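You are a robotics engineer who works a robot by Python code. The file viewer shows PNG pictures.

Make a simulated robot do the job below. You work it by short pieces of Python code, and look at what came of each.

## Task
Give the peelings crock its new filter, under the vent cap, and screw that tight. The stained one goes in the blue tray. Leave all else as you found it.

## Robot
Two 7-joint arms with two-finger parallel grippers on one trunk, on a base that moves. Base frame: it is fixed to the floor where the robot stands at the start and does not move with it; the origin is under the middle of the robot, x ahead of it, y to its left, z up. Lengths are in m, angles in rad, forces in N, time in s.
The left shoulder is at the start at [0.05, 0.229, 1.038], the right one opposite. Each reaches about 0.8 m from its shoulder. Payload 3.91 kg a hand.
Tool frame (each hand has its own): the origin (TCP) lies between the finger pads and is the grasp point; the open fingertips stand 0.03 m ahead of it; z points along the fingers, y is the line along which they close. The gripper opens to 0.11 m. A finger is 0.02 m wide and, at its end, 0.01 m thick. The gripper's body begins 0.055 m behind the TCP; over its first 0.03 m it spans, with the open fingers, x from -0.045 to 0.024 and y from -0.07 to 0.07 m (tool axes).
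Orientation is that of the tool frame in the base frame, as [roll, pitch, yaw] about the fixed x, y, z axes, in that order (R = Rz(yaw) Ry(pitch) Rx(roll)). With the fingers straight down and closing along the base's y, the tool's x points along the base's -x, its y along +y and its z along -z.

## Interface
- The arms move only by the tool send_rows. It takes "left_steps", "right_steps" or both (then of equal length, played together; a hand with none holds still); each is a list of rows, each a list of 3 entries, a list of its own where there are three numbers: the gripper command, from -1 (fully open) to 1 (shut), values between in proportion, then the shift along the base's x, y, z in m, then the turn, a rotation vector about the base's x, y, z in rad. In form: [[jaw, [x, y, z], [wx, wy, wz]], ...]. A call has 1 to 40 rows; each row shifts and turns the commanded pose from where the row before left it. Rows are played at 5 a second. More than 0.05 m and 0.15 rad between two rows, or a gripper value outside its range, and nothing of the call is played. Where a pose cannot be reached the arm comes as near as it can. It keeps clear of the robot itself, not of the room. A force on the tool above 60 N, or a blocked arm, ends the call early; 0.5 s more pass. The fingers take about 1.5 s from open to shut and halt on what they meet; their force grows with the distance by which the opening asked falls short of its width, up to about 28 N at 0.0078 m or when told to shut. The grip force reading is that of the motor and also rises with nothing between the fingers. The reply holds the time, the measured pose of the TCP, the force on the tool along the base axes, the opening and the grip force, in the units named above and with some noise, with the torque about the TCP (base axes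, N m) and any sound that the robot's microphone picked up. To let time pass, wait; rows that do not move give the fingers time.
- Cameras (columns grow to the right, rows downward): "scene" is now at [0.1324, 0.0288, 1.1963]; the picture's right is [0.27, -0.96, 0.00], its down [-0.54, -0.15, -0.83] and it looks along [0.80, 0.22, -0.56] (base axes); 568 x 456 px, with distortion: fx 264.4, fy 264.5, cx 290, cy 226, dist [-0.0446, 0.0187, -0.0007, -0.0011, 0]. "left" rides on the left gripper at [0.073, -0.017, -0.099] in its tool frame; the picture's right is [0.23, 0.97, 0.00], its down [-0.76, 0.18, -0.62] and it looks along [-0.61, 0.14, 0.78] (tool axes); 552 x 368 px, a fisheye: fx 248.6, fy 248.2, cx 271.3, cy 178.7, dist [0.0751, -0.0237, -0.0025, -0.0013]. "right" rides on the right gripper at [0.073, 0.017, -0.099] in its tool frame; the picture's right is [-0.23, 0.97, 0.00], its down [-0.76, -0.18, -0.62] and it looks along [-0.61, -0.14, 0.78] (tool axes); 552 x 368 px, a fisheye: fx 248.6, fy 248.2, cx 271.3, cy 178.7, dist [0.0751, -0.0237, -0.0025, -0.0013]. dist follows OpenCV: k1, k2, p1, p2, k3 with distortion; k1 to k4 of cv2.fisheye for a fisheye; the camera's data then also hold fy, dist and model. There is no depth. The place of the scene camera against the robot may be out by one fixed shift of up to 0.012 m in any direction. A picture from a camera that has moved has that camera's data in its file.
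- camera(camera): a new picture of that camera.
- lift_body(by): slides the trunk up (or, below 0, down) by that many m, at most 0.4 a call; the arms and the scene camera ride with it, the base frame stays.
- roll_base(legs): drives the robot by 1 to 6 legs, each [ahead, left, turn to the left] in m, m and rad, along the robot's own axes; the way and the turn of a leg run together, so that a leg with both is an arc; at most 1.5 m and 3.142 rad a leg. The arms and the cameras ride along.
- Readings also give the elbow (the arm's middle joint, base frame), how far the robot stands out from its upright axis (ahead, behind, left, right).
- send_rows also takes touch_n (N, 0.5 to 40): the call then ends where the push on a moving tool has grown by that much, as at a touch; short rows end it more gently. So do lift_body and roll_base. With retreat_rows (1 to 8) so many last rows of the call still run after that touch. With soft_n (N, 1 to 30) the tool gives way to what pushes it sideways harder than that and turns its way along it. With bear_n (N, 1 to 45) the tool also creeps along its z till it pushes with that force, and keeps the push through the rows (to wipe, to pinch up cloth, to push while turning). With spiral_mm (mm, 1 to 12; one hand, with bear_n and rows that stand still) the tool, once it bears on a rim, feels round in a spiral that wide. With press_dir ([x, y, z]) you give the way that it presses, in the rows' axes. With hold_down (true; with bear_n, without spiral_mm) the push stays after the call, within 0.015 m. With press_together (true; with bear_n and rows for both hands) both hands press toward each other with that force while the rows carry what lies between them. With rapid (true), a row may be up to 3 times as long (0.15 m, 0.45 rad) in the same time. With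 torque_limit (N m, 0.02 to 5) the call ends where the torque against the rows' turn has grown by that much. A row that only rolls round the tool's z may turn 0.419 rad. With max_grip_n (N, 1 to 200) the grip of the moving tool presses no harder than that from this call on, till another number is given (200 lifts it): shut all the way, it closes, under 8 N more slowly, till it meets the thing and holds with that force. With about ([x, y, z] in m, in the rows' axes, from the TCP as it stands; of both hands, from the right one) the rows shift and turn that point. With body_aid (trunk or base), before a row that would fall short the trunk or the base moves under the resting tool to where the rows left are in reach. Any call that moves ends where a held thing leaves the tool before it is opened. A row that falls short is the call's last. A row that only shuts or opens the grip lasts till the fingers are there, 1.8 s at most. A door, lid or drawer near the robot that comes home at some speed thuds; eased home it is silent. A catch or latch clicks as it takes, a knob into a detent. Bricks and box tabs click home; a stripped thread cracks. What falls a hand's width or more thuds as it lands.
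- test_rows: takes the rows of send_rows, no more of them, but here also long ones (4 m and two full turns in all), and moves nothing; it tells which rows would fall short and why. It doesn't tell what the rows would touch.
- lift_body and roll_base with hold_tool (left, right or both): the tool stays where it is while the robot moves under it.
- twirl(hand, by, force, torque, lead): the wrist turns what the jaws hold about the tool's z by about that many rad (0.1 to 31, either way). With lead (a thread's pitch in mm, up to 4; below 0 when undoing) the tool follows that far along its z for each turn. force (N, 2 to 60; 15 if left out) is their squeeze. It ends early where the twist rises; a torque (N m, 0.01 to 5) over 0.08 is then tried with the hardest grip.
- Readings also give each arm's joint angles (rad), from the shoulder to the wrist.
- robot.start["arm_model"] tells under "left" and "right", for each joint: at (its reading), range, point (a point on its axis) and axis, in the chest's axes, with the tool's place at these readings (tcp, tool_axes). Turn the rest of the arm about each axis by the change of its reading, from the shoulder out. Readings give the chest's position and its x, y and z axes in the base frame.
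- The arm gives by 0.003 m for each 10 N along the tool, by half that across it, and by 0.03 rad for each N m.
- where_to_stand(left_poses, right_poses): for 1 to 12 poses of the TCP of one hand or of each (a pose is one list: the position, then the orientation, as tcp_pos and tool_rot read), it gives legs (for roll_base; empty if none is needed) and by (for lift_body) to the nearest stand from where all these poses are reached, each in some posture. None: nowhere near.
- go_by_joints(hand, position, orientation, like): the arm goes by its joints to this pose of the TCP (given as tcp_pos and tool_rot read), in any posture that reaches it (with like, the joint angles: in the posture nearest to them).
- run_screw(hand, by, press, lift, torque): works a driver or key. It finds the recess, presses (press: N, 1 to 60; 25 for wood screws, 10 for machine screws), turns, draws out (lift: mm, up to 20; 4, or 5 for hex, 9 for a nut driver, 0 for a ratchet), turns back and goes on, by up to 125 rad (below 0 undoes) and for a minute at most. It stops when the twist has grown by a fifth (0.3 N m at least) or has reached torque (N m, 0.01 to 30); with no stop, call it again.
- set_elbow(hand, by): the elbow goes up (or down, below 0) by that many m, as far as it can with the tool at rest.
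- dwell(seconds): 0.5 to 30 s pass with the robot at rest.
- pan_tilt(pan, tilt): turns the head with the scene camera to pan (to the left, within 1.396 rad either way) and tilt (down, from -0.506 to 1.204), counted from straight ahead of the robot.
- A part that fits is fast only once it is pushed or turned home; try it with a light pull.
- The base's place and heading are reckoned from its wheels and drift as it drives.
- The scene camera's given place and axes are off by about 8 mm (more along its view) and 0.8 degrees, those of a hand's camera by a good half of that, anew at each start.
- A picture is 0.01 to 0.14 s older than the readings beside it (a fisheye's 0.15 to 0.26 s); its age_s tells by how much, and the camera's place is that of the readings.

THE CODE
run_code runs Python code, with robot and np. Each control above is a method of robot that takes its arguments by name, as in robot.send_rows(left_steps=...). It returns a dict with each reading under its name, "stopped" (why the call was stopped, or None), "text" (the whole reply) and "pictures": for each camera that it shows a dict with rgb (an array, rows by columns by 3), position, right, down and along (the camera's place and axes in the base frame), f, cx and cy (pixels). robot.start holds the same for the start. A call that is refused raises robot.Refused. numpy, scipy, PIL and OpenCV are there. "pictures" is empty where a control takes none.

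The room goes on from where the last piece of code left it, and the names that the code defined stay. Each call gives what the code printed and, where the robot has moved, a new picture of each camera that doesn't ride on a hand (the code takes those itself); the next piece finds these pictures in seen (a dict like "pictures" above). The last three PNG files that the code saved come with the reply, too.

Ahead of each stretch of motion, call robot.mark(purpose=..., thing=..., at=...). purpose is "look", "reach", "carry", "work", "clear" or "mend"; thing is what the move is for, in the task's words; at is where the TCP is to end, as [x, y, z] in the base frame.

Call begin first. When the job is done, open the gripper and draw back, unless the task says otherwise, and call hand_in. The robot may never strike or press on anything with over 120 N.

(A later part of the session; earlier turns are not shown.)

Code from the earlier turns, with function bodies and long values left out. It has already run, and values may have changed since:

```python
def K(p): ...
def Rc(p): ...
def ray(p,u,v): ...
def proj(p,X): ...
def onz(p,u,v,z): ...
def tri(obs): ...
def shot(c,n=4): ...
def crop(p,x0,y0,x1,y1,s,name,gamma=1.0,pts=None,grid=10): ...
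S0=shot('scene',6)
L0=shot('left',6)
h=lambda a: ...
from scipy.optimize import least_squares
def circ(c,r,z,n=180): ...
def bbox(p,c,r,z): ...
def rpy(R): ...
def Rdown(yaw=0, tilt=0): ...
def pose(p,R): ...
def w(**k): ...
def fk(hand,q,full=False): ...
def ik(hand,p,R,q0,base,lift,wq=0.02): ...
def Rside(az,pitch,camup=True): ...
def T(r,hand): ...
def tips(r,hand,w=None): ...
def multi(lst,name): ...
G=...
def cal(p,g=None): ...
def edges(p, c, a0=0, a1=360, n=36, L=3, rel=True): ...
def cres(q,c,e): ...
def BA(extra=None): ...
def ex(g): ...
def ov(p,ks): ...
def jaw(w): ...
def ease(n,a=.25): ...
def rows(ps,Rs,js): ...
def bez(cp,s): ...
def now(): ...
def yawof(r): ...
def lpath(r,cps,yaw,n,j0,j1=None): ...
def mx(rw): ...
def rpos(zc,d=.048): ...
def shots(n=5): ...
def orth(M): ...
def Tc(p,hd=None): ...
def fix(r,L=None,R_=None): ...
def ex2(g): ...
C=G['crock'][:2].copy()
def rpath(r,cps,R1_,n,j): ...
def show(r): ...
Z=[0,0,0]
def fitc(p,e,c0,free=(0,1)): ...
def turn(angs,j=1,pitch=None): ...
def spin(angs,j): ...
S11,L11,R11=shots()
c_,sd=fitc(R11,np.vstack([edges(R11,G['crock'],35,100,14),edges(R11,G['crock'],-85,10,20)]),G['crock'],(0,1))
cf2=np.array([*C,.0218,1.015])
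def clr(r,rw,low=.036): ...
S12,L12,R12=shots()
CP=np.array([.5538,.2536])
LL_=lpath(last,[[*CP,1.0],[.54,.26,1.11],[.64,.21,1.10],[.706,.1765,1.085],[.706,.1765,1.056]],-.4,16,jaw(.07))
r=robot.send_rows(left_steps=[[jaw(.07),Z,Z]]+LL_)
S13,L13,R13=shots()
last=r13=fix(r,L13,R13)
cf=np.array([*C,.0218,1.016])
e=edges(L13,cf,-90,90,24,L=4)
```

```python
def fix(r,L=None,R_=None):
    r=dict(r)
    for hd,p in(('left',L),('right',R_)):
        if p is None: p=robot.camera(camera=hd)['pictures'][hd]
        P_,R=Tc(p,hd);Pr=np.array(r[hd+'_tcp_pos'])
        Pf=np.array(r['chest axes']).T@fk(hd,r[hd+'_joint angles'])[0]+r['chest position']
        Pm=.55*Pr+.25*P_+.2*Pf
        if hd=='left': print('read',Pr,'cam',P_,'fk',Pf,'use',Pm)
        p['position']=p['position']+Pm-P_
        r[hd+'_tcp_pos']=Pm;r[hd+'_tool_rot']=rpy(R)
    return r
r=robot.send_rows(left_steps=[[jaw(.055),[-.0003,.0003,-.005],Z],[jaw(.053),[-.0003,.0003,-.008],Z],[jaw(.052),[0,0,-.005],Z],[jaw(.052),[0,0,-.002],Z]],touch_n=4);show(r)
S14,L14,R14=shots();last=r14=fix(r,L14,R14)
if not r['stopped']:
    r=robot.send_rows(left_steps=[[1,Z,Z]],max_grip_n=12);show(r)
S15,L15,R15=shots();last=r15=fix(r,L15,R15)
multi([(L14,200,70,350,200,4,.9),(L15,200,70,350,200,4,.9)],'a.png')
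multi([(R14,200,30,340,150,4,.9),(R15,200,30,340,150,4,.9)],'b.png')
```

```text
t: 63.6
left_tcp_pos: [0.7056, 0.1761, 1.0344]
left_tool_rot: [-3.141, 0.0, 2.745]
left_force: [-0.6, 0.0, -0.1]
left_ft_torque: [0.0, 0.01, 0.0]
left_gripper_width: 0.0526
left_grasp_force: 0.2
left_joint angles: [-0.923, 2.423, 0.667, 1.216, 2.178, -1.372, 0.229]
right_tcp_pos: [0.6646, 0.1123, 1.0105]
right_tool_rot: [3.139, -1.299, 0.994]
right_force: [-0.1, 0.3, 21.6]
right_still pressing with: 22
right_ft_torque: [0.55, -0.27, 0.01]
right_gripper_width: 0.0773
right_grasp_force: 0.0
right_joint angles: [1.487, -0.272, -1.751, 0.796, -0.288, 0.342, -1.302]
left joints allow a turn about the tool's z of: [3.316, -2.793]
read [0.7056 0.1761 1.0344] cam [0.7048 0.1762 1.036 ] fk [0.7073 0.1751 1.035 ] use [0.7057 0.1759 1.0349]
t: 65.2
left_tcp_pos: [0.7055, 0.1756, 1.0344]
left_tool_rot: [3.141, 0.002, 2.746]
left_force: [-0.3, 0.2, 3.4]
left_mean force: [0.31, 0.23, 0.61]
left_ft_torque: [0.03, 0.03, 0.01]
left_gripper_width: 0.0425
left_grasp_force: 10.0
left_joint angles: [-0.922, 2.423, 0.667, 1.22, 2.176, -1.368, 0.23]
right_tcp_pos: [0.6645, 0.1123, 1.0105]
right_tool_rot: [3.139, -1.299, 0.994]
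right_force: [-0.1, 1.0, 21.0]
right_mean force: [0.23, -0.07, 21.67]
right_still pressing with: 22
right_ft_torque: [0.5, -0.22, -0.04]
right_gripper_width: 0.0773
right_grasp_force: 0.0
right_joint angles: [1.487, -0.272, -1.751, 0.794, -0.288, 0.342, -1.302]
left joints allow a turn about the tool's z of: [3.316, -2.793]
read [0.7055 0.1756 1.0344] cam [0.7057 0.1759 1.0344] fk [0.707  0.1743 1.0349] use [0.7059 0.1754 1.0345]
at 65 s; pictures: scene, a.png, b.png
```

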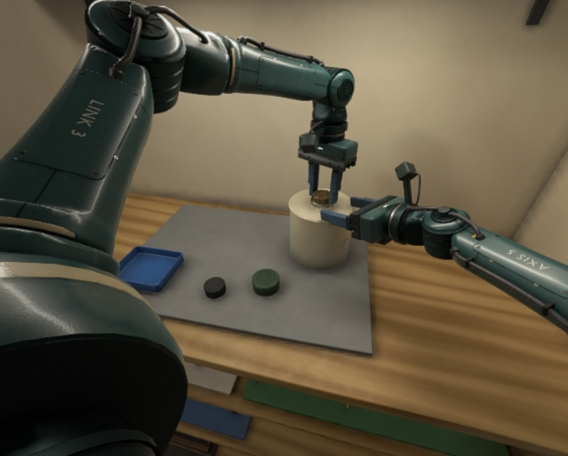

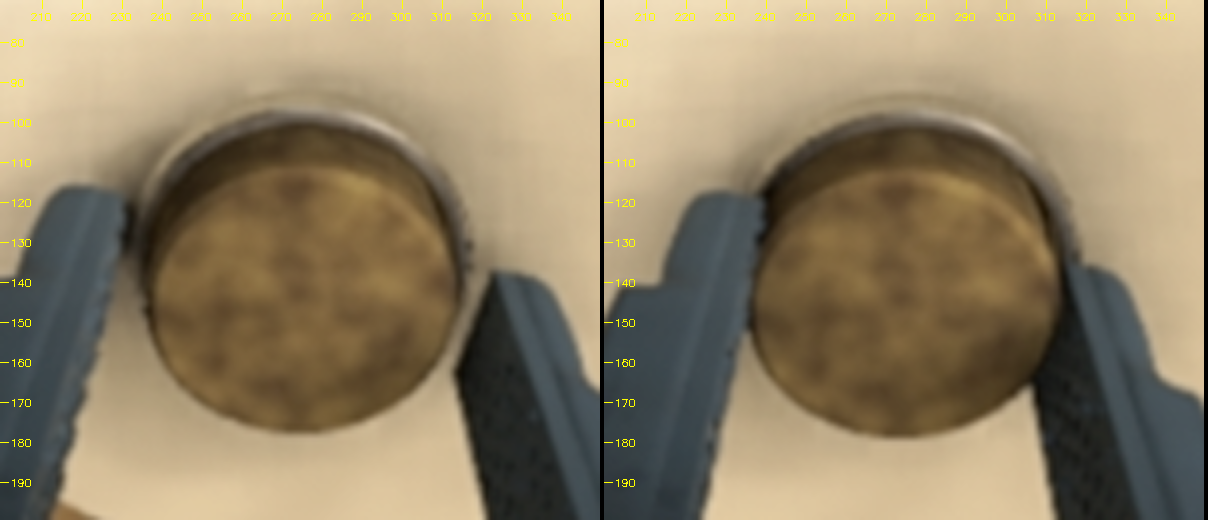

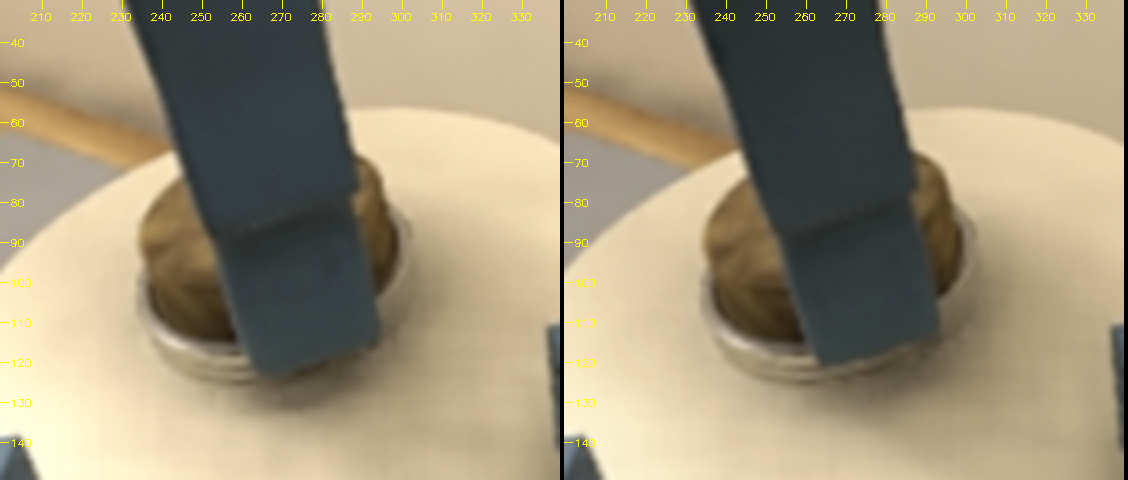

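```python
tc=[tri([(cal(S0),*a),(cal(L0),*b)])[0] for a,b in [((68,234),(391.5,128)),((123,240),(325,121.5)),((151,212),(315.5,172.5))]];print(tc)
TR=(tc[0]+tc[2])[:2]/2;print(TR)
robot.mark(purpose='carry',thing='stained filter, to the blue tray',at=[float(TR[0]),float(TR[1]),.895])
r=robot.send_rows(left_steps=[[1,[0,0,.003],Z]]+[[1,[0,0,.005],Z]]*3,touch_n=6);show(r)
L16=shot('left',3);L16['cam']='left';R16=shot('right',3);R16['cam']='right';last=r16=fix(r,L16,R16)
if not r['stopped'] and r['left_gripper_width']>.04:
    LL_=lpath(last,[[.70,.185,1.12],[.58,.40,1.10],[*TR,1.05],[*TR,.906]],.12,17,1)
    print(mx(LL_),clr(last,LL_[1:],.04),robot.test_rows(left_steps=LL_)['text'])
    r=robot.send_rows(left_steps=LL_);show(r)
    if not r['stopped']:
        r=robot.send_rows(left_steps=[[1,[0,0,-.003],Z]]*2+[[1,[0,0,-.0015],Z]]*7,touch_n=2.5);show(r)
S17,L17,R17=shots();last=r17=fix(r,L17,R17)
crop(L17,0,0,552,368,2,'a.png',.9,grid=20)
multi([(R16,200,30,340,150,4,.9),(R17,210,60,320,140,7,.9)],'b.png')
```

```text
[array([0.4372, 0.5749, 0.8813]), array([0.4573, 0.455 , 0.8777]), array([0.5624, 0.4734, 0.8787])]
[0.4998 0.5241]
t: 66.5
left_tcp_pos: [0.7067, 0.1754, 1.0514]
left_tool_rot: [-3.141, 0.002, 2.746]
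left_force: [-0.1, 1.2, 0.3]
left_ft_torque: [0.0, -0.02, 0.02]
left_gripper_width: 0.0425
left_grasp_force: 9.7
left_joint angles: [-0.899, 2.428, 0.674, 1.199, 2.185, -1.407, 0.222]
right_tcp_pos: [0.6645, 0.1123, 1.0105]
right_tool_rot: [3.139, -1.299, 0.994]
right_force: [-0.9, -0.7, 21.8]
right_still pressing with: 22
right_ft_torque: [0.53, -0.22, -0.03]
right_gripper_width: 0.0773
right_grasp_force: 0.1
right_joint angles: [1.487, -0.272, -1.751, 0.796, -0.288, 0.342, -1.302]
left joints allow a turn about the tool's z of: [3.316, -2.793]
read [0.7067 0.1754 1.0514] cam [0.7055 0.177  1.0513] fk [0.7074 0.1755 1.0519] use [0.7066 0.1758 1.0515]
(np.float64(0.03667366717440183), np.float64(0.03714167592517461)) 0.02968591307742585 every row is in reach
t: 71.9
left_tcp_pos: [0.4996, 0.5239, 0.907]
left_tool_rot: [-3.137, 0.0, -3.022]
left_force: [-0.3, 0.1, -0.3]
left_ft_torque: [0.0, 0.01, 0.0]
left_gripper_width: 0.0425
left_grasp_force: 10.3
left_joint angles: [-0.89, 1.019, 1.127, 1.752, 1.267, -1.78, 0.208]
right_tcp_pos: [0.6646, 0.1123, 1.0105]
right_tool_rot: [3.14, -1.302, 0.991]
right_force: [-0.8, 0.4, 22.0]
right_still pressing with: 22
right_ft_torque: [0.5, -0.27, 0.03]
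right_gripper_width: 0.0773
right_grasp_force: 0.0
right_joint angles: [1.491, -0.272, -1.759, 0.796, -0.271, 0.34, -1.312]
left joints allow a turn about the tool's z of: [3.142, -2.793]
t: 73.8
left_tcp_pos: [0.4986, 0.5249, 0.8975]
left_tool_rot: [-3.136, 0.0, -3.022]
left_force: [0.5, -0.4, 1.0]
left_ft_torque: [0.01, 0.03, -0.03]
left_gripper_width: 0.0425
left_grasp_force: 10.2
left_joint angles: [-0.885, 1.014, 1.1, 1.745, 1.258, -1.754, 0.204]
right_tcp_pos: [0.6645, 0.1122, 1.0105]
right_tool_rot: [3.14, -1.302, 0.991]
right_force: [-1.0, 0.2, 22.2]
right_still pressing with: 22
right_ft_torque: [0.52, -0.28, -0.02]
right_gripper_width: 0.0773
right_grasp_force: 0.1
right_joint angles: [1.491, -0.272, -1.759, 0.796, -0.271, 0.34, -1.312]
left joints allow a turn about the tool's z of: [3.142, -2.793]
stopped in row 7 (left hand): the force on the tool changed by as much as was asked; the commanded pose now lies on the row's line, as far along as the tool got
read [0.4986 0.5249 0.8975] cam [0.4988 0.5252 0.8984] fk [0.501  0.5245 0.8977] use [0.4991 0.5249 0.8978]
at 74 s; pictures: scene, a.png, b.png
```

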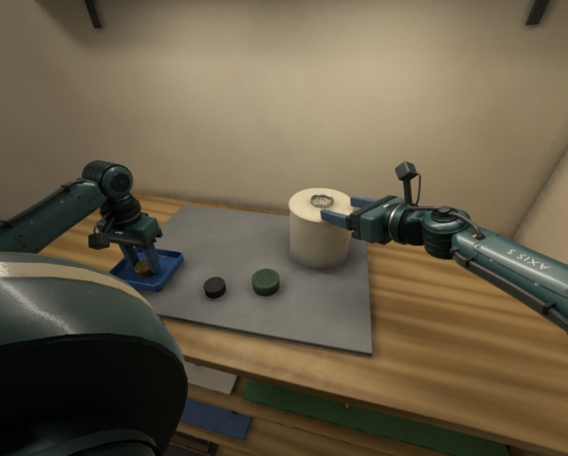

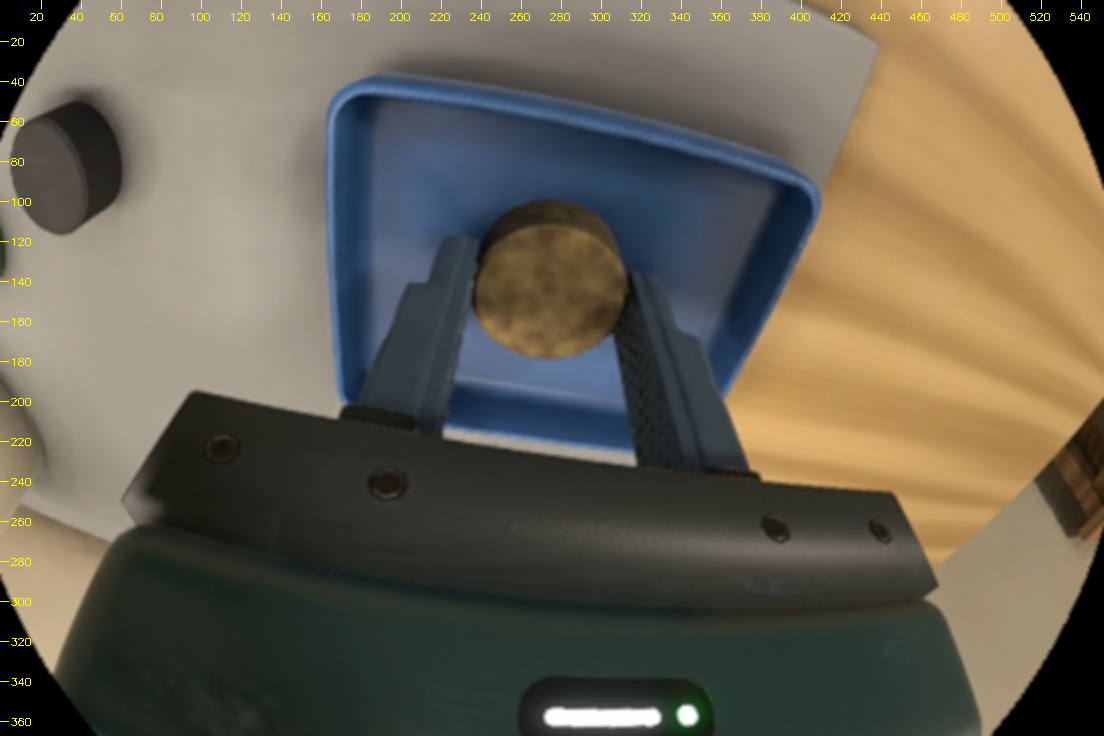

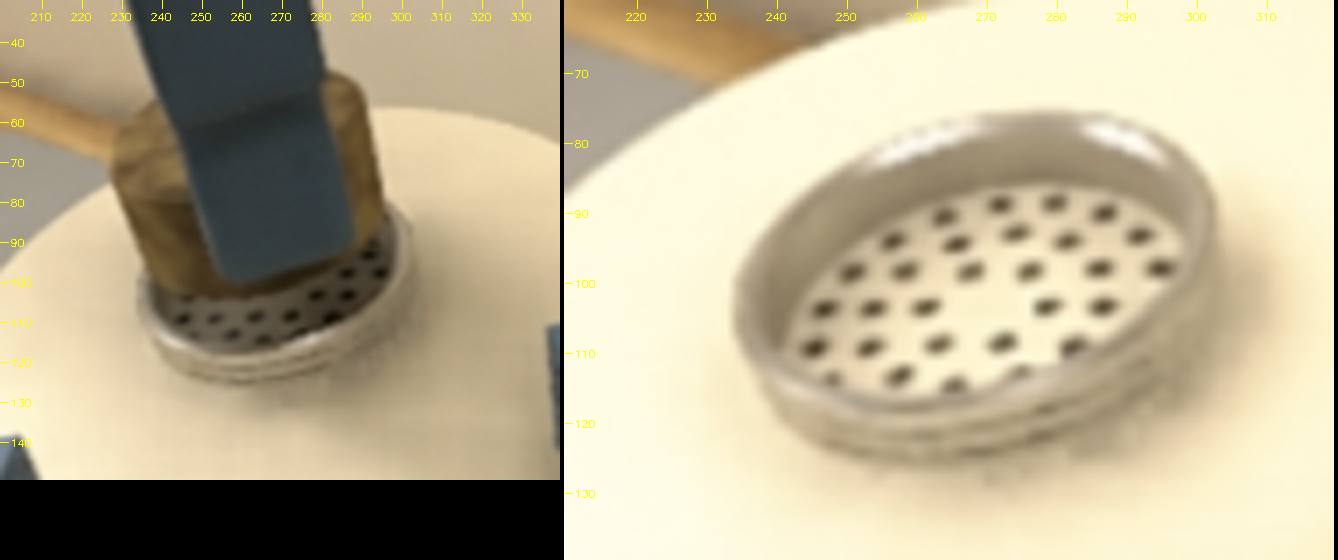

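```python
print(last['left_elbow'])
def fitm(obs,c0,free):
    c=np.array(c0,float);free=list(free);qs=[(cal(p),e) for p,e in obs]
    def f(x): c[free]=x;return np.concatenate([cres(q,c,e) for q,e in qs])
    s=least_squares(f,c[free],x_scale=.001,loss='soft_l1',f_scale=.4);c[free]=s.x;return c,np.round(np.std(s.fun),2)
c=G['filt'].copy()
for i in range(2):
    c,sd=fitm([(p,edges(p,c,-80,80,20,L=5)) for p in (L12,L17)],c,(0,1,2,3));print(c,sd)
NF=c
robot.mark(purpose='reach',thing='new filter',at=[float(NF[0]),float(NF[1]),float(NF[3]+.0205)])
LL_=lpath(last,[[.499,.525,.99],[NF[0],NF[1]+.01,.99],[NF[0],NF[1],.915]],-.4,11,jaw(.056));print(mx(LL_))
print(T(last,'left')[0]+np.cumsum([a[1] for a in LL_],0))
r=robot.send_rows(left_steps=[[jaw(.056),Z,Z]]+LL_);show(r)
S18,L18,R18=shots();last=r18=fix(r,L18,R18)
def intool(p,c): P_,R=Tc(p);return R.T@(c[[0,1,3]]-P_)
c0=np.array([*C,.0216,1.016]);c,sd=fitc(L15,edges(L15,c0,-65,75,24,L=4),c0,(0,1));print('old',c,sd,intool(L15,c))
c,sd=fitc(L14,edges(L14,c0,-90,90,24,L=4),c0,(0,1,2));print('old',c,sd,intool(L14,c))
e=edges(L18,NF,-90,90,24,L=5)
for fr in((0,1),(0,1,2)):
    c,sd=fitc(L18,e,NF,fr);print(c,sd,intool(L18,c))
crop(L18,200,60,350,180,7,'a.png',.7,ov(L18,[c]))
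```

```text
[0.1997, 0.5303, 1.0378]
[0.5046 0.3486 0.0216 0.8756] 0.67
[0.5039 0.3475 0.0224 0.8758] 1.1
(np.float64(0.02652698511313956), np.float64(0.05756709354874253))
[[0.4991 0.5245 0.9052]
 [0.4993 0.5194 0.9246]
 [0.4997 0.5039 0.9456]
 [0.5003 0.4816 0.9597]
 [0.501  0.4562 0.9673]
 [0.5018 0.4297 0.9692]
 [0.5025 0.4034 0.9658]
 [0.5032 0.3786 0.9565]
 [0.5037 0.3584 0.94  ]
 [0.5039 0.3491 0.9223]
 [0.5039 0.3475 0.915 ]]
t: 76.9
left_tcp_pos: [0.503, 0.3467, 0.9132]
left_tool_rot: [3.136, 0.0, 2.738]
left_force: [-0.3, -0.6, 1.1]
left_ft_torque: [0.0, -0.02, 0.01]
left_gripper_width: 0.0563
left_grasp_force: 0.0
left_joint angles: [-0.829, 1.267, 0.841, 2.131, 1.393, -1.674, 0.335]
right_tcp_pos: [0.6646, 0.1124, 1.0105]
right_tool_rot: [3.138, -1.302, 0.991]
right_force: [0.9, 0.1, 21.1]
right_still pressing with: 22
right_ft_torque: [0.52, -0.24, 0.01]
right_gripper_width: 0.0771
right_grasp_force: 0.0
right_joint angles: [1.489, -0.274, -1.758, 0.794, -0.271, 0.34, -1.314]
left joints allow a turn about the tool's z of: [3.316, -2.618]
read [0.503  0.3467 0.9132] cam [0.5032 0.347  0.9146] fk [0.5028 0.3472 0.9138] use [0.503  0.3469 0.9137]
old [0.7049 0.1757 0.0216 1.016 ] 0.69 [ 0.0011 -0.0002  0.0185]
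old [0.7035 0.177  0.0222 1.016 ] 0.96 [0.0025 0.0001 0.0189]
[0.5028 0.3491 0.0224 0.8758] 0.44 [0.001  0.0018 0.0378]
[0.5038 0.3488 0.0216 0.8758] 0.06 [0.     0.002  0.0378]
at 77 s; pictures: scene, a.png
```

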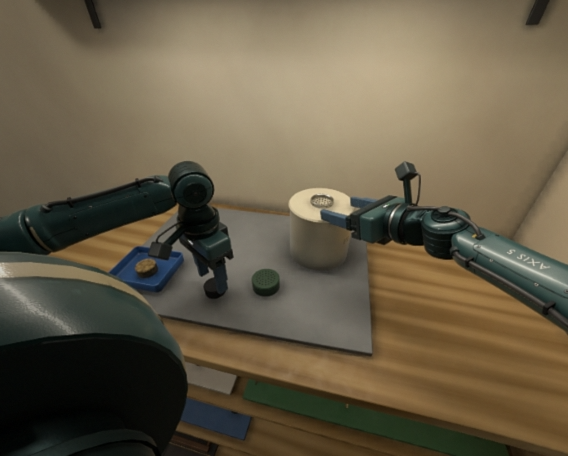

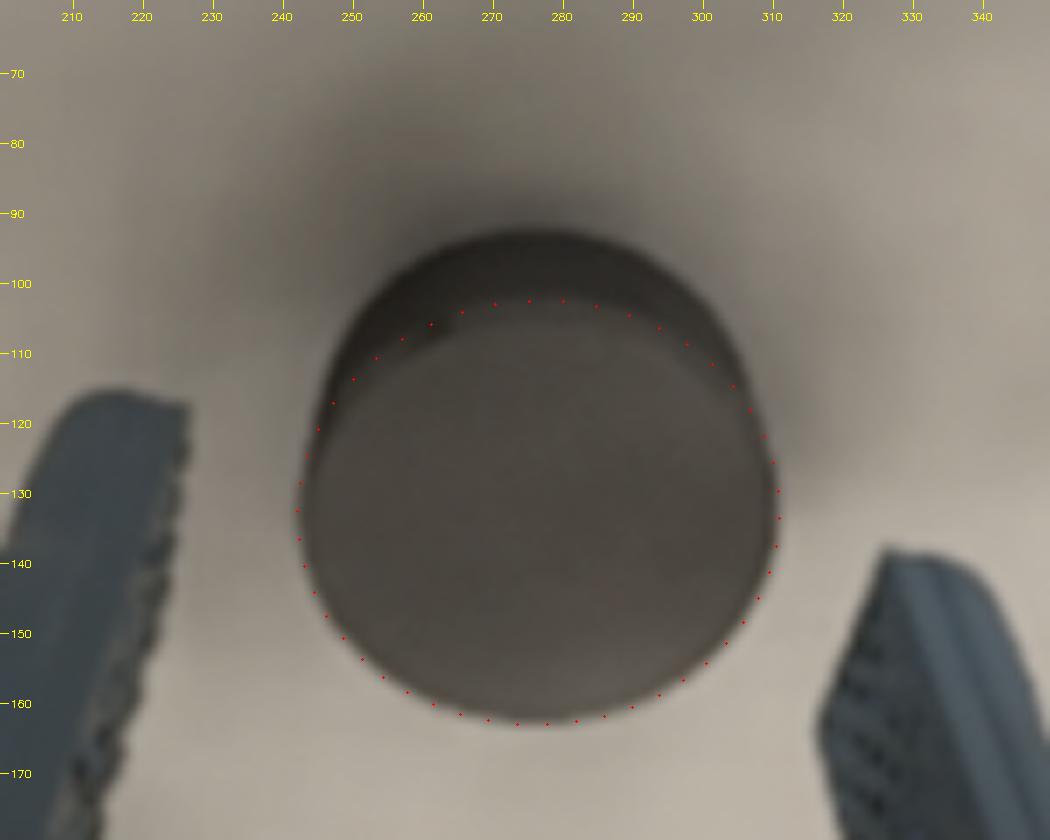

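```python
r=robot.send_rows(left_steps=[[jaw(.055),[.0004,.0009,-.004],Z],[jaw(.053),[.0004,.0009,-.007],Z],[jaw(.052),[0,0,-.004],Z],[jaw(.052),[0,0,-.002],Z],[1,Z,Z]],max_grip_n=12);show(r)
S19,L19,R19=shots(4);last=r19=fix(r,L19,R19)
assert .040<r['left_gripper_width']<.046 and not r['stopped']
robot.mark(purpose='carry',thing='new filter, to the neck of the peelings crock',at=[.7057,.1762,1.036])
N=np.array([.7057,.1762])
LL_=lpath(last,[[.504,.349,1.04],[.53,.33,1.12],[.66,.21,1.11],[*N,1.09],[*N,1.053]],-.4,17,1)
print(mx(LL_),clr(last,LL_[:-3],.042),robot.test_rows(left_steps=LL_)['text'])
r=robot.send_rows(left_steps=LL_);show(r)
S20,L20,R20=shots();last=r20=fix(r,L20,R20)
multi([(L16,200,70,350,200,4,.7),(L20,200,70,350,200,4,.7)],'a.png')
multi([(R16,200,30,340,150,4,.7),(R20,200,30,340,150,4,.7)],'b.png')
multi([(L16,140,0,410,230,2,.9),(L20,140,0,410,230,2,.9)],'c.png')
```

```text
t: 78.7
left_tcp_pos: [0.505, 0.3479, 0.8972]
left_tool_rot: [3.136, 0.001, 2.738]
left_force: [0.6, 1.1, -0.2]
left_ft_torque: [-0.04, 0.04, 0.02]
left_gripper_width: 0.0427
left_grasp_force: 10.2
left_joint angles: [-0.838, 1.262, 0.799, 2.115, 1.361, -1.625, 0.321]
right_tcp_pos: [0.6646, 0.1124, 1.0105]
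right_tool_rot: [3.14, -1.302, 0.991]
right_force: [0.9, -0.6, 22.0]
right_still pressing with: 22
right_ft_torque: [0.52, -0.26, -0.01]
right_gripper_width: 0.0773
right_grasp_force: 0.1
right_joint angles: [1.489, -0.272, -1.758, 0.796, -0.271, 0.34, -1.314]
left joints allow a turn about the tool's z of: [3.316, -2.793]
read [0.505  0.3479 0.8972] cam [0.504  0.3504 0.8977] fk [0.5049 0.3497 0.898 ] use [0.5047 0.3489 0.8975]
(np.float64(0.02964560267466031), np.float64(0.00039765196724488993)) 0.046242886163130326 every row is in reach
t: 82.4
left_tcp_pos: [0.7068, 0.1754, 1.0532]
left_tool_rot: [-3.138, -0.002, 2.738]
left_force: [0.5, 0.0, 0.1]
left_ft_torque: [0.03, 0.0, 0.02]
left_gripper_width: 0.0426
left_grasp_force: 10.7
left_joint angles: [-1.025, 2.346, 0.951, 1.19, 1.997, -1.531, 0.276]
right_tcp_pos: [0.6646, 0.1123, 1.0105]
right_tool_rot: [3.138, -1.302, 0.991]
right_force: [-1.1, -0.2, 21.1]
right_still pressing with: 22
right_ft_torque: [0.52, -0.25, 0.01]
right_gripper_width: 0.0773
right_grasp_force: 0.0
right_joint angles: [1.492, -0.272, -1.759, 0.798, -0.271, 0.34, -1.311]
left joints allow a turn about the tool's z of: [3.316, -2.793]
read [0.7068 0.1754 1.0532] cam [0.7068 0.1768 1.052 ] fk [0.707  0.175  1.0524] use [0.7068 0.1757 1.0527]
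at 82 s; pictures: scene, a.png, b.png, c.png
```

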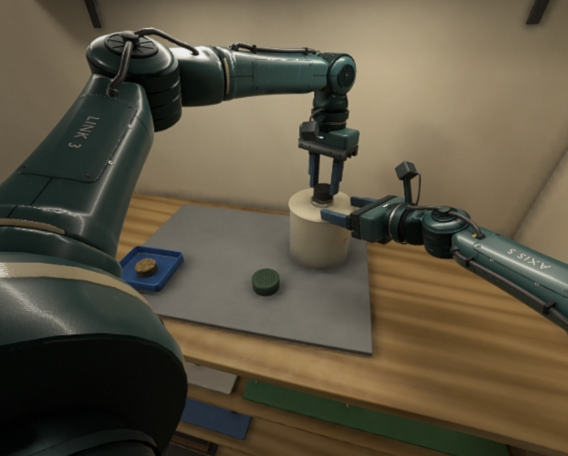

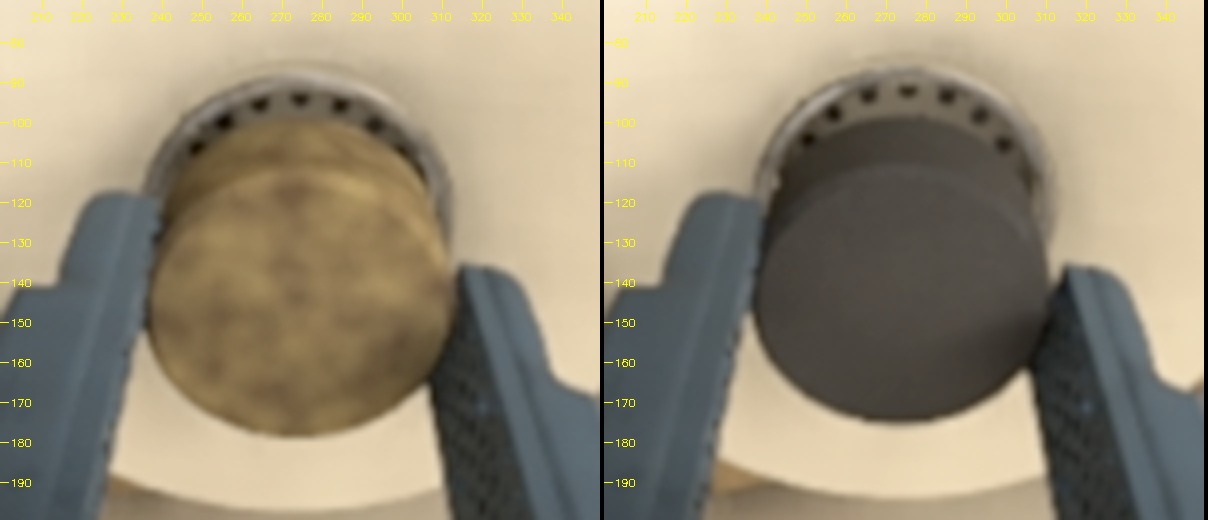

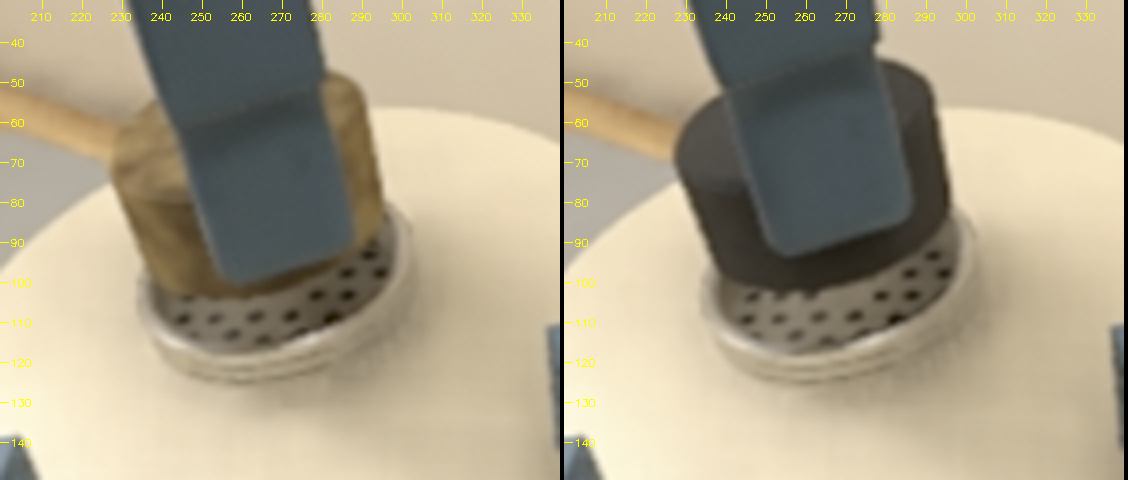

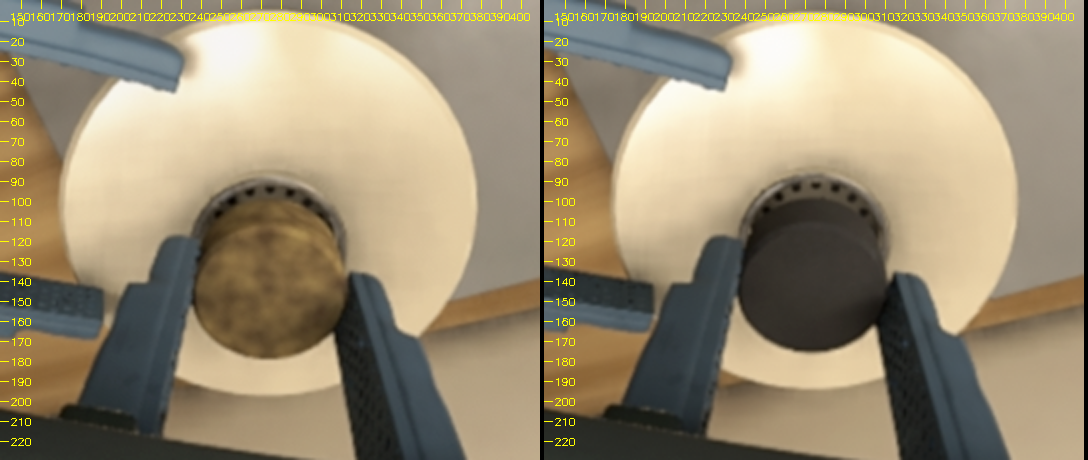

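```python
def same(p,ref): q=dict(ref);q['rgb']=p['rgb'];return q
Rr=R17
cn=np.array([*N,.0255,1.003]);
for i in range(2): cn,sd=fitc(Rr,edges(Rr,cn,-80,90,24,L=3),cn,(0,1,2))
print('neck R',cn,sd)
for nm,p,z in (('old seated',R11,1.016),('old lifted',R16,1.033),('new',R20,1.0322)):
    p=same(p,Rr);c=np.array([*cn[:2],.0216,z])
    for i in range(2): c,sd=fitc(p,np.vstack([edges(p,c,55,95,10,L=3),edges(p,c,-85,-40,10,L=3)]),c,(0,1))
    d=c[:2]-cn[:2];print(nm,c,sd,'along',d@[np.cos(1),np.sin(1)],'right',d@[np.sin(1),-np.cos(1)])
for nm,p,z in (('old seated',L15,1.016),('old lifted',L16,1.033),('new',L20,1.0322)):
    c=np.array([*N,.0216,z]);k=np.array([*N,.0735,.9942])
    for i in range(2):
        c,sd=fitc(p,edges(p,c,-70,70,24,L=3),c,(0,1,3));k,sk=fitc(p,np.vstack([edges(p,k,-20,15,10,L=3),edges(p,k,50,95,14,L=3),edges(p,k,-95,-75,6,L=3)]),k,(0,1,3))
    print(nm,intool(p,c),sd,intool(p,k),sk,c[:2]-k[:2],c[3]-k[3])
```

```text
neck R [0.7039 0.1745 0.026  1.003 ] 0.81
old seated [0.7038 0.1735 0.0216 1.016 ] 0.14 along -0.0009145813644601608 right 0.000432647002977613
old lifted [0.7027 0.171  0.0216 1.033 ] 0.71 along -0.0036263432908724977 right 0.0008811518986876325
new [0.7059 0.1764 0.0216 1.0322] 0.16 along 0.0026856187643093206 right 0.0006138451005960129
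old seated [ 0.0024 -0.0005  0.0168] 0.45 [0.0007 0.0018 0.0426] 0.27 [-0.0025 -0.0014] 0.025788913163237503
old lifted [ 0.0023 -0.0004  0.017 ] 0.45 [0.0004 0.0011 0.0592] 0.31 [-0.0024 -0.0006] 0.04219741733946358
Traceback (most recent call last):
  File "code36", line 14, in <module>
    c,sd=fitc(p,edges(p,c,-70,70,24,L=3),c,(0,1,3));k,sk=fitc(p,np.vstack([edges(p,k,-20,15,10,L=3),edges(p,k,50,95,14,L=3),edges(p,k,-95,-75,6,L=3)]),k,(0,1,3))
                                                                ~~~~~~~~~^^^^^^^^^^^^^^^^^^^^^^^^^^^^^^^^^^^^^^^^^^^^^^^^^^^^^^^^^^^^^^^^^^^^^^^^^^^^^
ValueError: all the input array dimensions except for the concatenation axis must match exactly, but along dimension 1, the array at index 0 has size 0 and the array at index 1 has size 2
at 82 s; pictures: none, as the robot has not moved
```

```python
r=robot.send_rows(left_steps=[[1,[-.0003,.001,-.003],Z],[1,[0,0,-.003],Z]]+[[1,[0,0,-.002],Z]]*4+[[1,[0,0,-.0012],Z]]*5,touch_n=2.5);show(r)
S21,L21,R21=shots();last=r21=fix(r,L21,R21)
multi([(L15,200,70,350,200,4,.7),(L21,200,70,350,200,4,.7)],'a.png')
multi([(R15,220,50,320,140,6,.7),(R21,220,50,320,140,6,.7)],'b.png')
```

```text
t: 84.5
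left_tcp_pos: [0.7058, 0.1762, 1.0395]
left_tool_rot: [-3.138, -0.002, 2.738]
left_force: [0.5, -0.3, 1.5]
left_ft_torque: [-0.02, 0.0, -0.03]
left_gripper_width: 0.0426
left_grasp_force: 10.3
left_joint angles: [-1.038, 2.334, 0.941, 1.215, 1.99, -1.497, 0.284]
right_tcp_pos: [0.6646, 0.1123, 1.0105]
right_tool_rot: [3.138, -1.302, 0.991]
right_force: [-0.9, 0.3, 21.2]
right_still pressing with: 22
right_ft_torque: [0.48, -0.27, 0.01]
right_gripper_width: 0.0773
right_grasp_force: 0.0
right_joint angles: [1.492, -0.272, -1.759, 0.796, -0.271, 0.34, -1.311]
left joints allow a turn about the tool's z of: [3.316, -2.793]
stopped in row 8 (left hand): the force on the tool changed by as much as was asked; the commanded pose now lies on the row's line, as far along as the tool got
read [0.7058 0.1762 1.0395] cam [0.7047 0.1766 1.04  ] fk [0.706  0.1752 1.0394] use [0.7056 0.1761 1.0396]
at 84 s; pictures: scene, a.png, b.png
```

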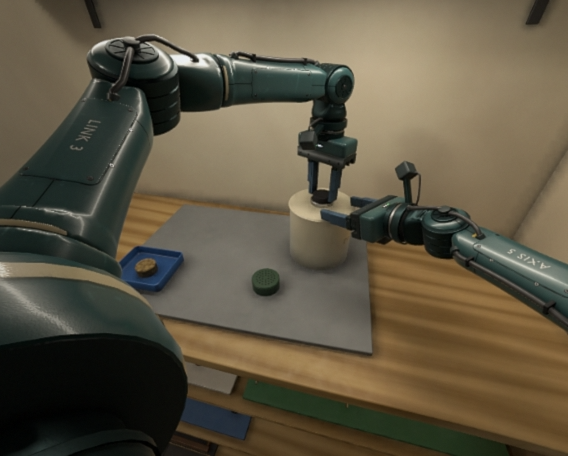

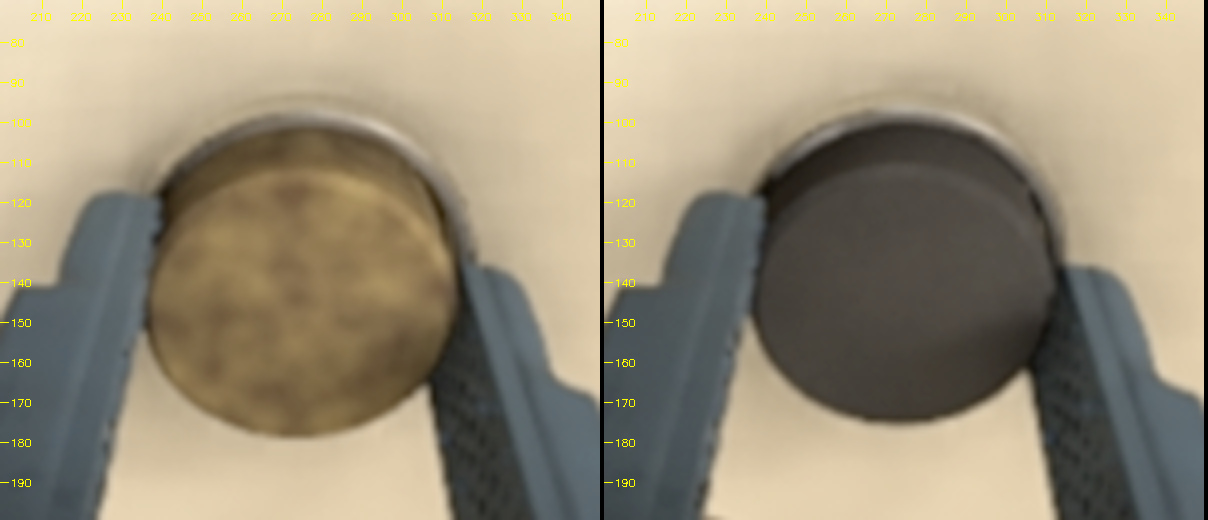

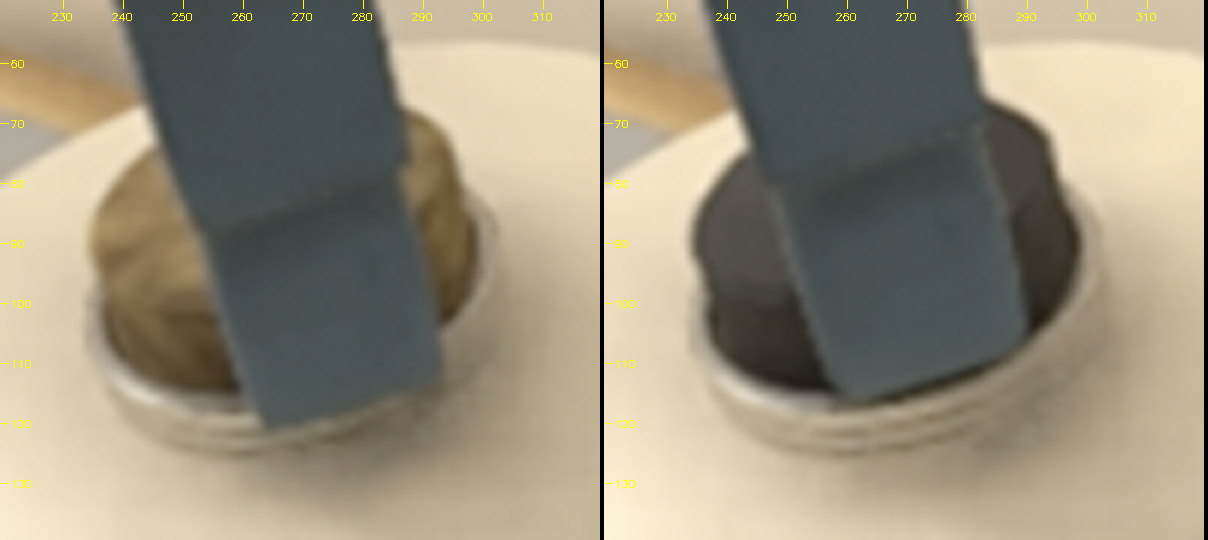

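```python
robot.mark(purpose='reach',thing='vent cap on the mat',at=[float(CP[0]),float(CP[1]),.89])
LL_=lpath(last,[[*N,1.11],[.62,.22,1.11],[.54,.26,1.10],[*CP,1.0],[*CP,.917]],.1,16,jaw(.054),jaw(.074))
print(mx(LL_),clr(last,LL_,.03));print(T(last,'left')[0]+np.cumsum([a[1] for a in LL_],0))
r=robot.send_rows(left_steps=[[jaw(.054),Z,Z]]+LL_);show(r)
S22,L22,R22=shots();last=r22=fix(r,L22,R22)
c=np.array([*CP,.0294,.877])
for i in range(2): c,sd=fitc(L22,edges(L22,c,-90,90,30,L=5),c,(0,1,3))
print(c,sd,intool(L22,c));CM=c
c=np.array([*CP,.0294,.877]);print(fitc(S22,edges(S22,c,-90,90,20,L=2),c,(0,1)),fitc(S21,edges(S21,c,-90,90,20,L=2),c,(0,1)))
crop(L22,200,60,350,180,7,'a.png',.7,ov(L22,[CM]))
multi([(R11,220,50,320,140,6,.7),(R22,220,50,320,140,6,.7)],'b.png')
```

```text
(np.float64(0.02537304792679242), np.float64(0.038312059256677015)) 0.018550755551920872
[[0.7054 0.1762 1.0446]
 [0.7027 0.1776 1.0583]
 [0.6923 0.183  1.0756]
 [0.6733 0.1927 1.0881]
 [0.6512 0.2039 1.0934]
 [0.6286 0.2154 1.0926]
 [0.6069 0.2264 1.0859]
 [0.5874 0.2363 1.073 ]
 [0.5721 0.2441 1.0544]
 [0.562  0.2492 1.0318]
 [0.5564 0.2521 1.0073]
 [0.5539 0.2534 0.982 ]
 [0.5534 0.2538 0.9572]
 [0.5536 0.2537 0.9361]
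 [0.5538 0.2536 0.922 ]
 [0.5538 0.2536 0.917 ]]
t: 88.5
left_tcp_pos: [0.5532, 0.2546, 0.9169]
left_tool_rot: [3.14, -0.003, -3.037]
left_force: [0.0, -0.3, -0.3]
left_ft_torque: [-0.04, 0.01, 0.0]
left_gripper_width: 0.0749
left_grasp_force: 0.1
left_joint angles: [-0.829, 1.784, 0.634, 2.005, 1.618, -1.325, 1.091]
right_tcp_pos: [0.6646, 0.1123, 1.0105]
right_tool_rot: [3.14, -1.302, 0.991]
right_force: [1.3, -0.4, 21.0]
right_still pressing with: 22
right_ft_torque: [0.51, -0.27, -0.03]
right_gripper_width: 0.0773
right_grasp_force: 0.1
right_joint angles: [1.492, -0.272, -1.759, 0.798, -0.271, 0.339, -1.311]
left joints allow a turn about the tool's z of: [4.014, -1.92]
read [0.5532 0.2546 0.9169] cam [0.5528 0.2541 0.9169] fk [0.5547 0.2542 0.9167] use [0.5534 0.2544 0.9168]
Traceback (most recent call last):
  File "code38", line 8, in <module>
    for i in range(2): c,sd=fitc(L22,edges(L22,c,-90,90,30,L=5),c,(0,1,3))
                            ~~~~^^^^^^^^^^^^^^^^^^^^^^^^^^^^^^^^^^^^^^^^^^
  File "code19", line 5, in fitc
    s=least_squares(f,c[free],x_scale=.001,loss='soft_l1',f_scale=.4);c[free]=s.x;return c,np.round(np.std(s.fun),2)
  File "code19", line 4, in f
    def f(x): c[free]=x;return cres(q,c,e)
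                               ~~~~^^^^^^^
  File "code9", line 34, in cres
    u=proj(q,circ(c,c[2],c[3],120));d=((e[:,None]-u[None])**2).sum(2).argmin(1)
                                        ~~~~~~~~~^~~~~~~~
ValueError: operands could not be broadcast together with shapes (0,1) (1,120,2)
at 88 s; pictures: scene
```

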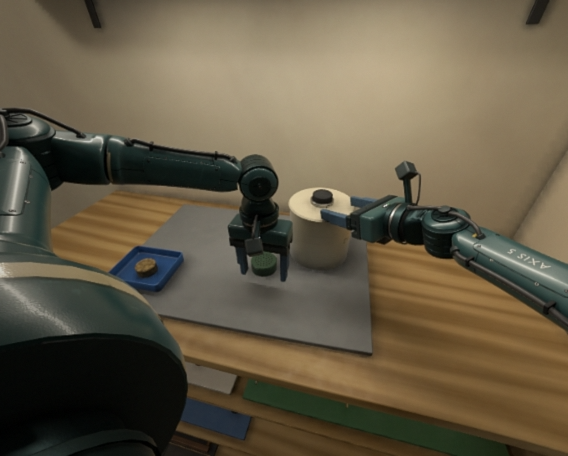

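```python
crop(L22,0,0,552,368,2,'a.png',.8,ov(L22,[np.array([*CP,.0294,.877])]),grid=20)
multi([(S21,225,225,310,315,7,.7),(S22,225,225,310,315,7,.7)],'b.png')
crop(R22,0,0,552,368,2,'c.png',.8,grid=20)
print(r['text'][-400:])
```

```text
11]
right_elbow: [0.3204, -0.2026, 1.1108]
left joints allow a turn about the tool's z of: [4.014, -1.92]
trunk travel left (down, up): [-0.358, 0.145]
robot x, y, heading: [0.0543, 0.0496, -0.413]
stands out: [0.584, 0.295, 0.596, 0.295]
chest position: [0.0567, 0.0476, 1.1376]
chest axes: [[0.9162, -0.4008, 0.0019], [0.4008, 0.9162, 0.0012], [-0.0022, -0.0003, 1.0]]
head pan, tilt: [0.75, 0.618]
at 88 s; pictures: a.png, b.png, c.png
```

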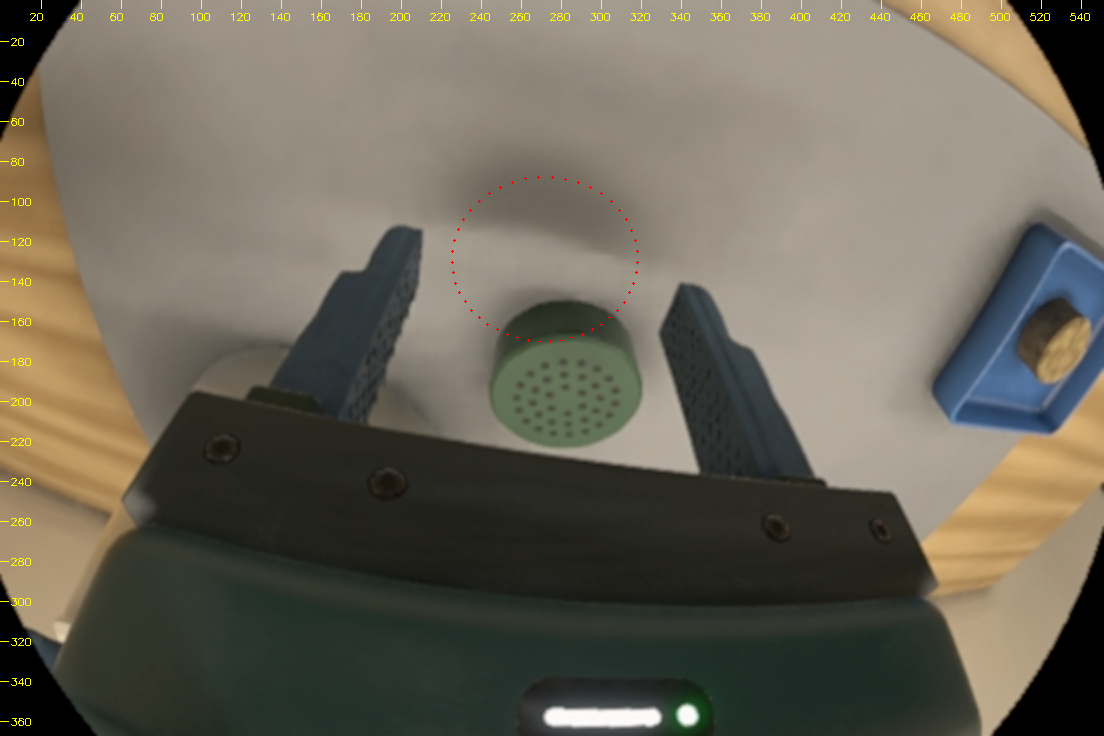

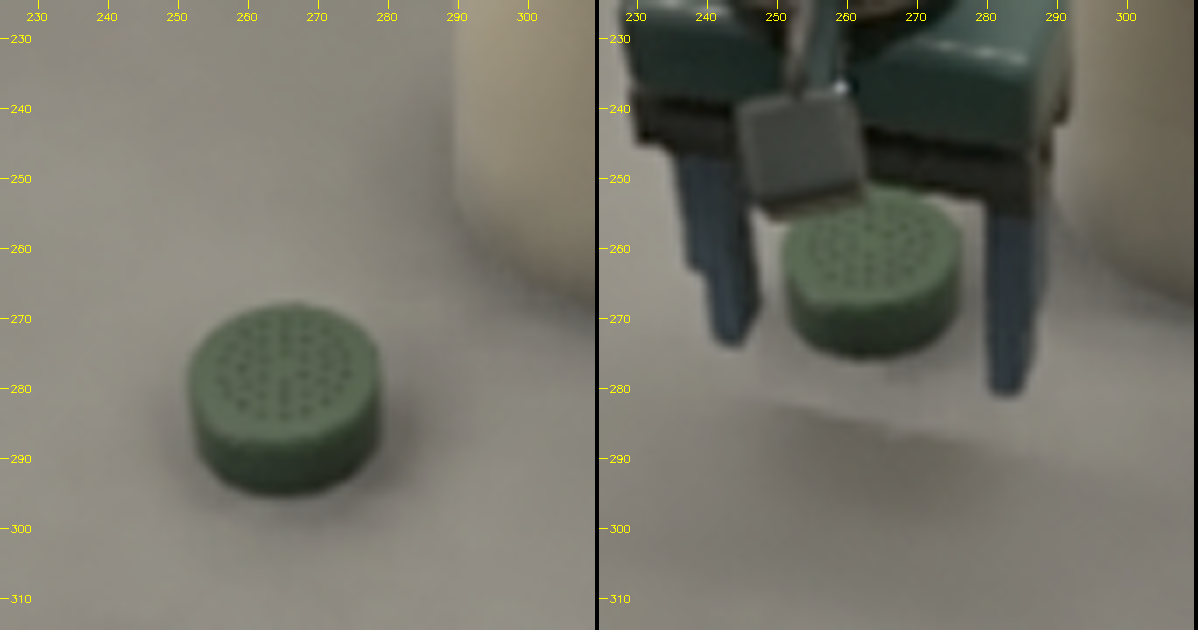

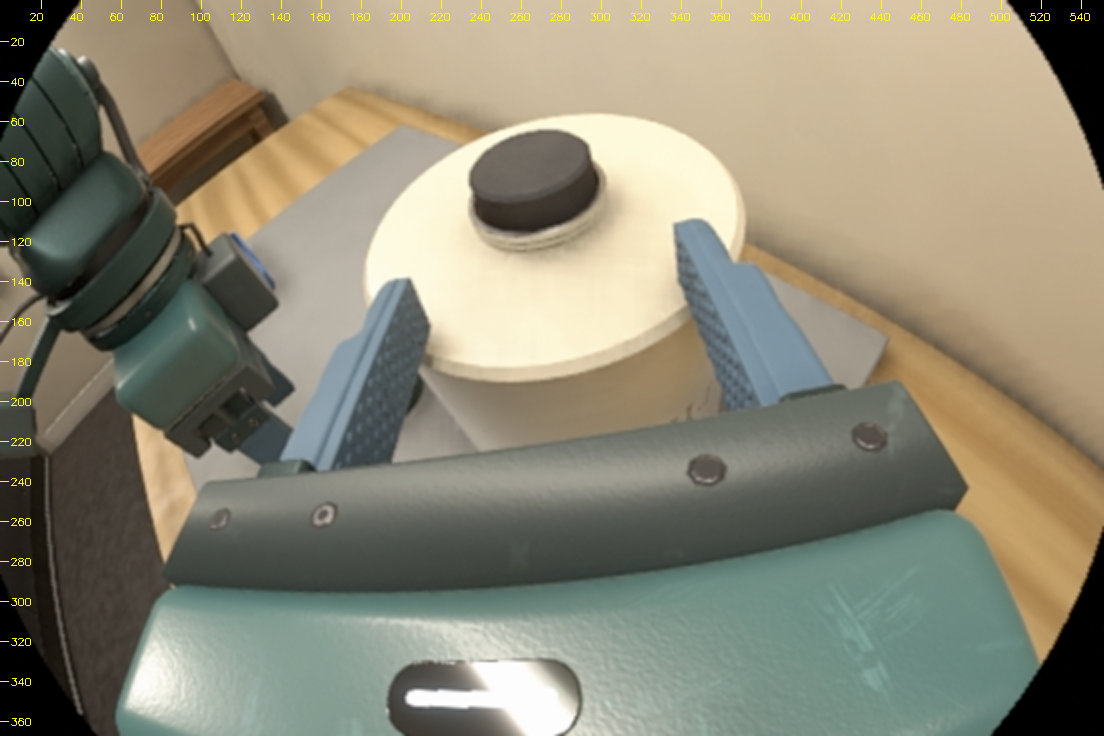

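```python
X=tri([(cal(L22),283,198),(cal(S22),263.4,259)]);print(X)
c=np.array([*X[0][:2],.0294,.877])
for i in range(3): c,sd=fitc(L22,edges(L22,c,-90,90,30,L=5),c,(0,1,3))
print(c,sd,intool(L22,c));CM=c
print(fitc(L22,edges(L22,c,-90,90,30,L=5),np.r_[c[:3],.877],(0,1)))
c=np.array([*CP,.0294,.877]);print(fitc(S21,edges(S21,c,-90,90,20,L=2),c,(0,1)))
c=np.r_[CM[:3],.877];print(fitc(S22,np.vstack([edges(S22,c,-90,-10,10,L=2),edges(S22,c,70,95,4,L=2)]),c,(0,1)))
Lx=shot('left',4);Lx['cam']='left';Lx=same(Lx,L22);print('again',fitc(Lx,edges(Lx,CM,-90,90,30,L=5),CM,(0,1)))
d=N-CM[:2];print(np.linalg.norm(d),np.arctan2(d[1],d[0]))
P_,R=T(last,'left')
B=np.array([P_+R@np.array([x,y,z]) for x,ys in((-.045,(-.02,.02)),(-.024,(-.06,)),(.024,(-.06,))) for y in ys for z in np.arange(-.12,-.05,.01)])
crop(R22,20,70,180,240,6,'a.png',.8,proj(cal(R22),B))
multi([(R11,220,50,320,140,6,.7),(R22,220,50,320,140,6,.7)],'b.png')
```

```text
(array([0.5931, 0.2741, 0.891 ]), [array([-1.4,  0.9]), array([-0.4,  0.3])])
[0.5919 0.2756 0.0294 0.876 ] 2.79 [-0.0405  0.017   0.0409]
(array([0.5903, 0.2742, 0.0294, 0.877 ]), np.float64(2.73))
(array([0.5558, 0.253 , 0.0294, 0.877 ]), np.float64(0.08))
(array([0.5953, 0.2753, 0.0294, 0.877 ]), np.float64(1.12))
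again (array([0.5921, 0.2754, 0.0294, 0.876 ]), np.float64(2.88))
0.15108565694035264 -0.7183447410181105
at 88 s; pictures: a.png, b.png
```

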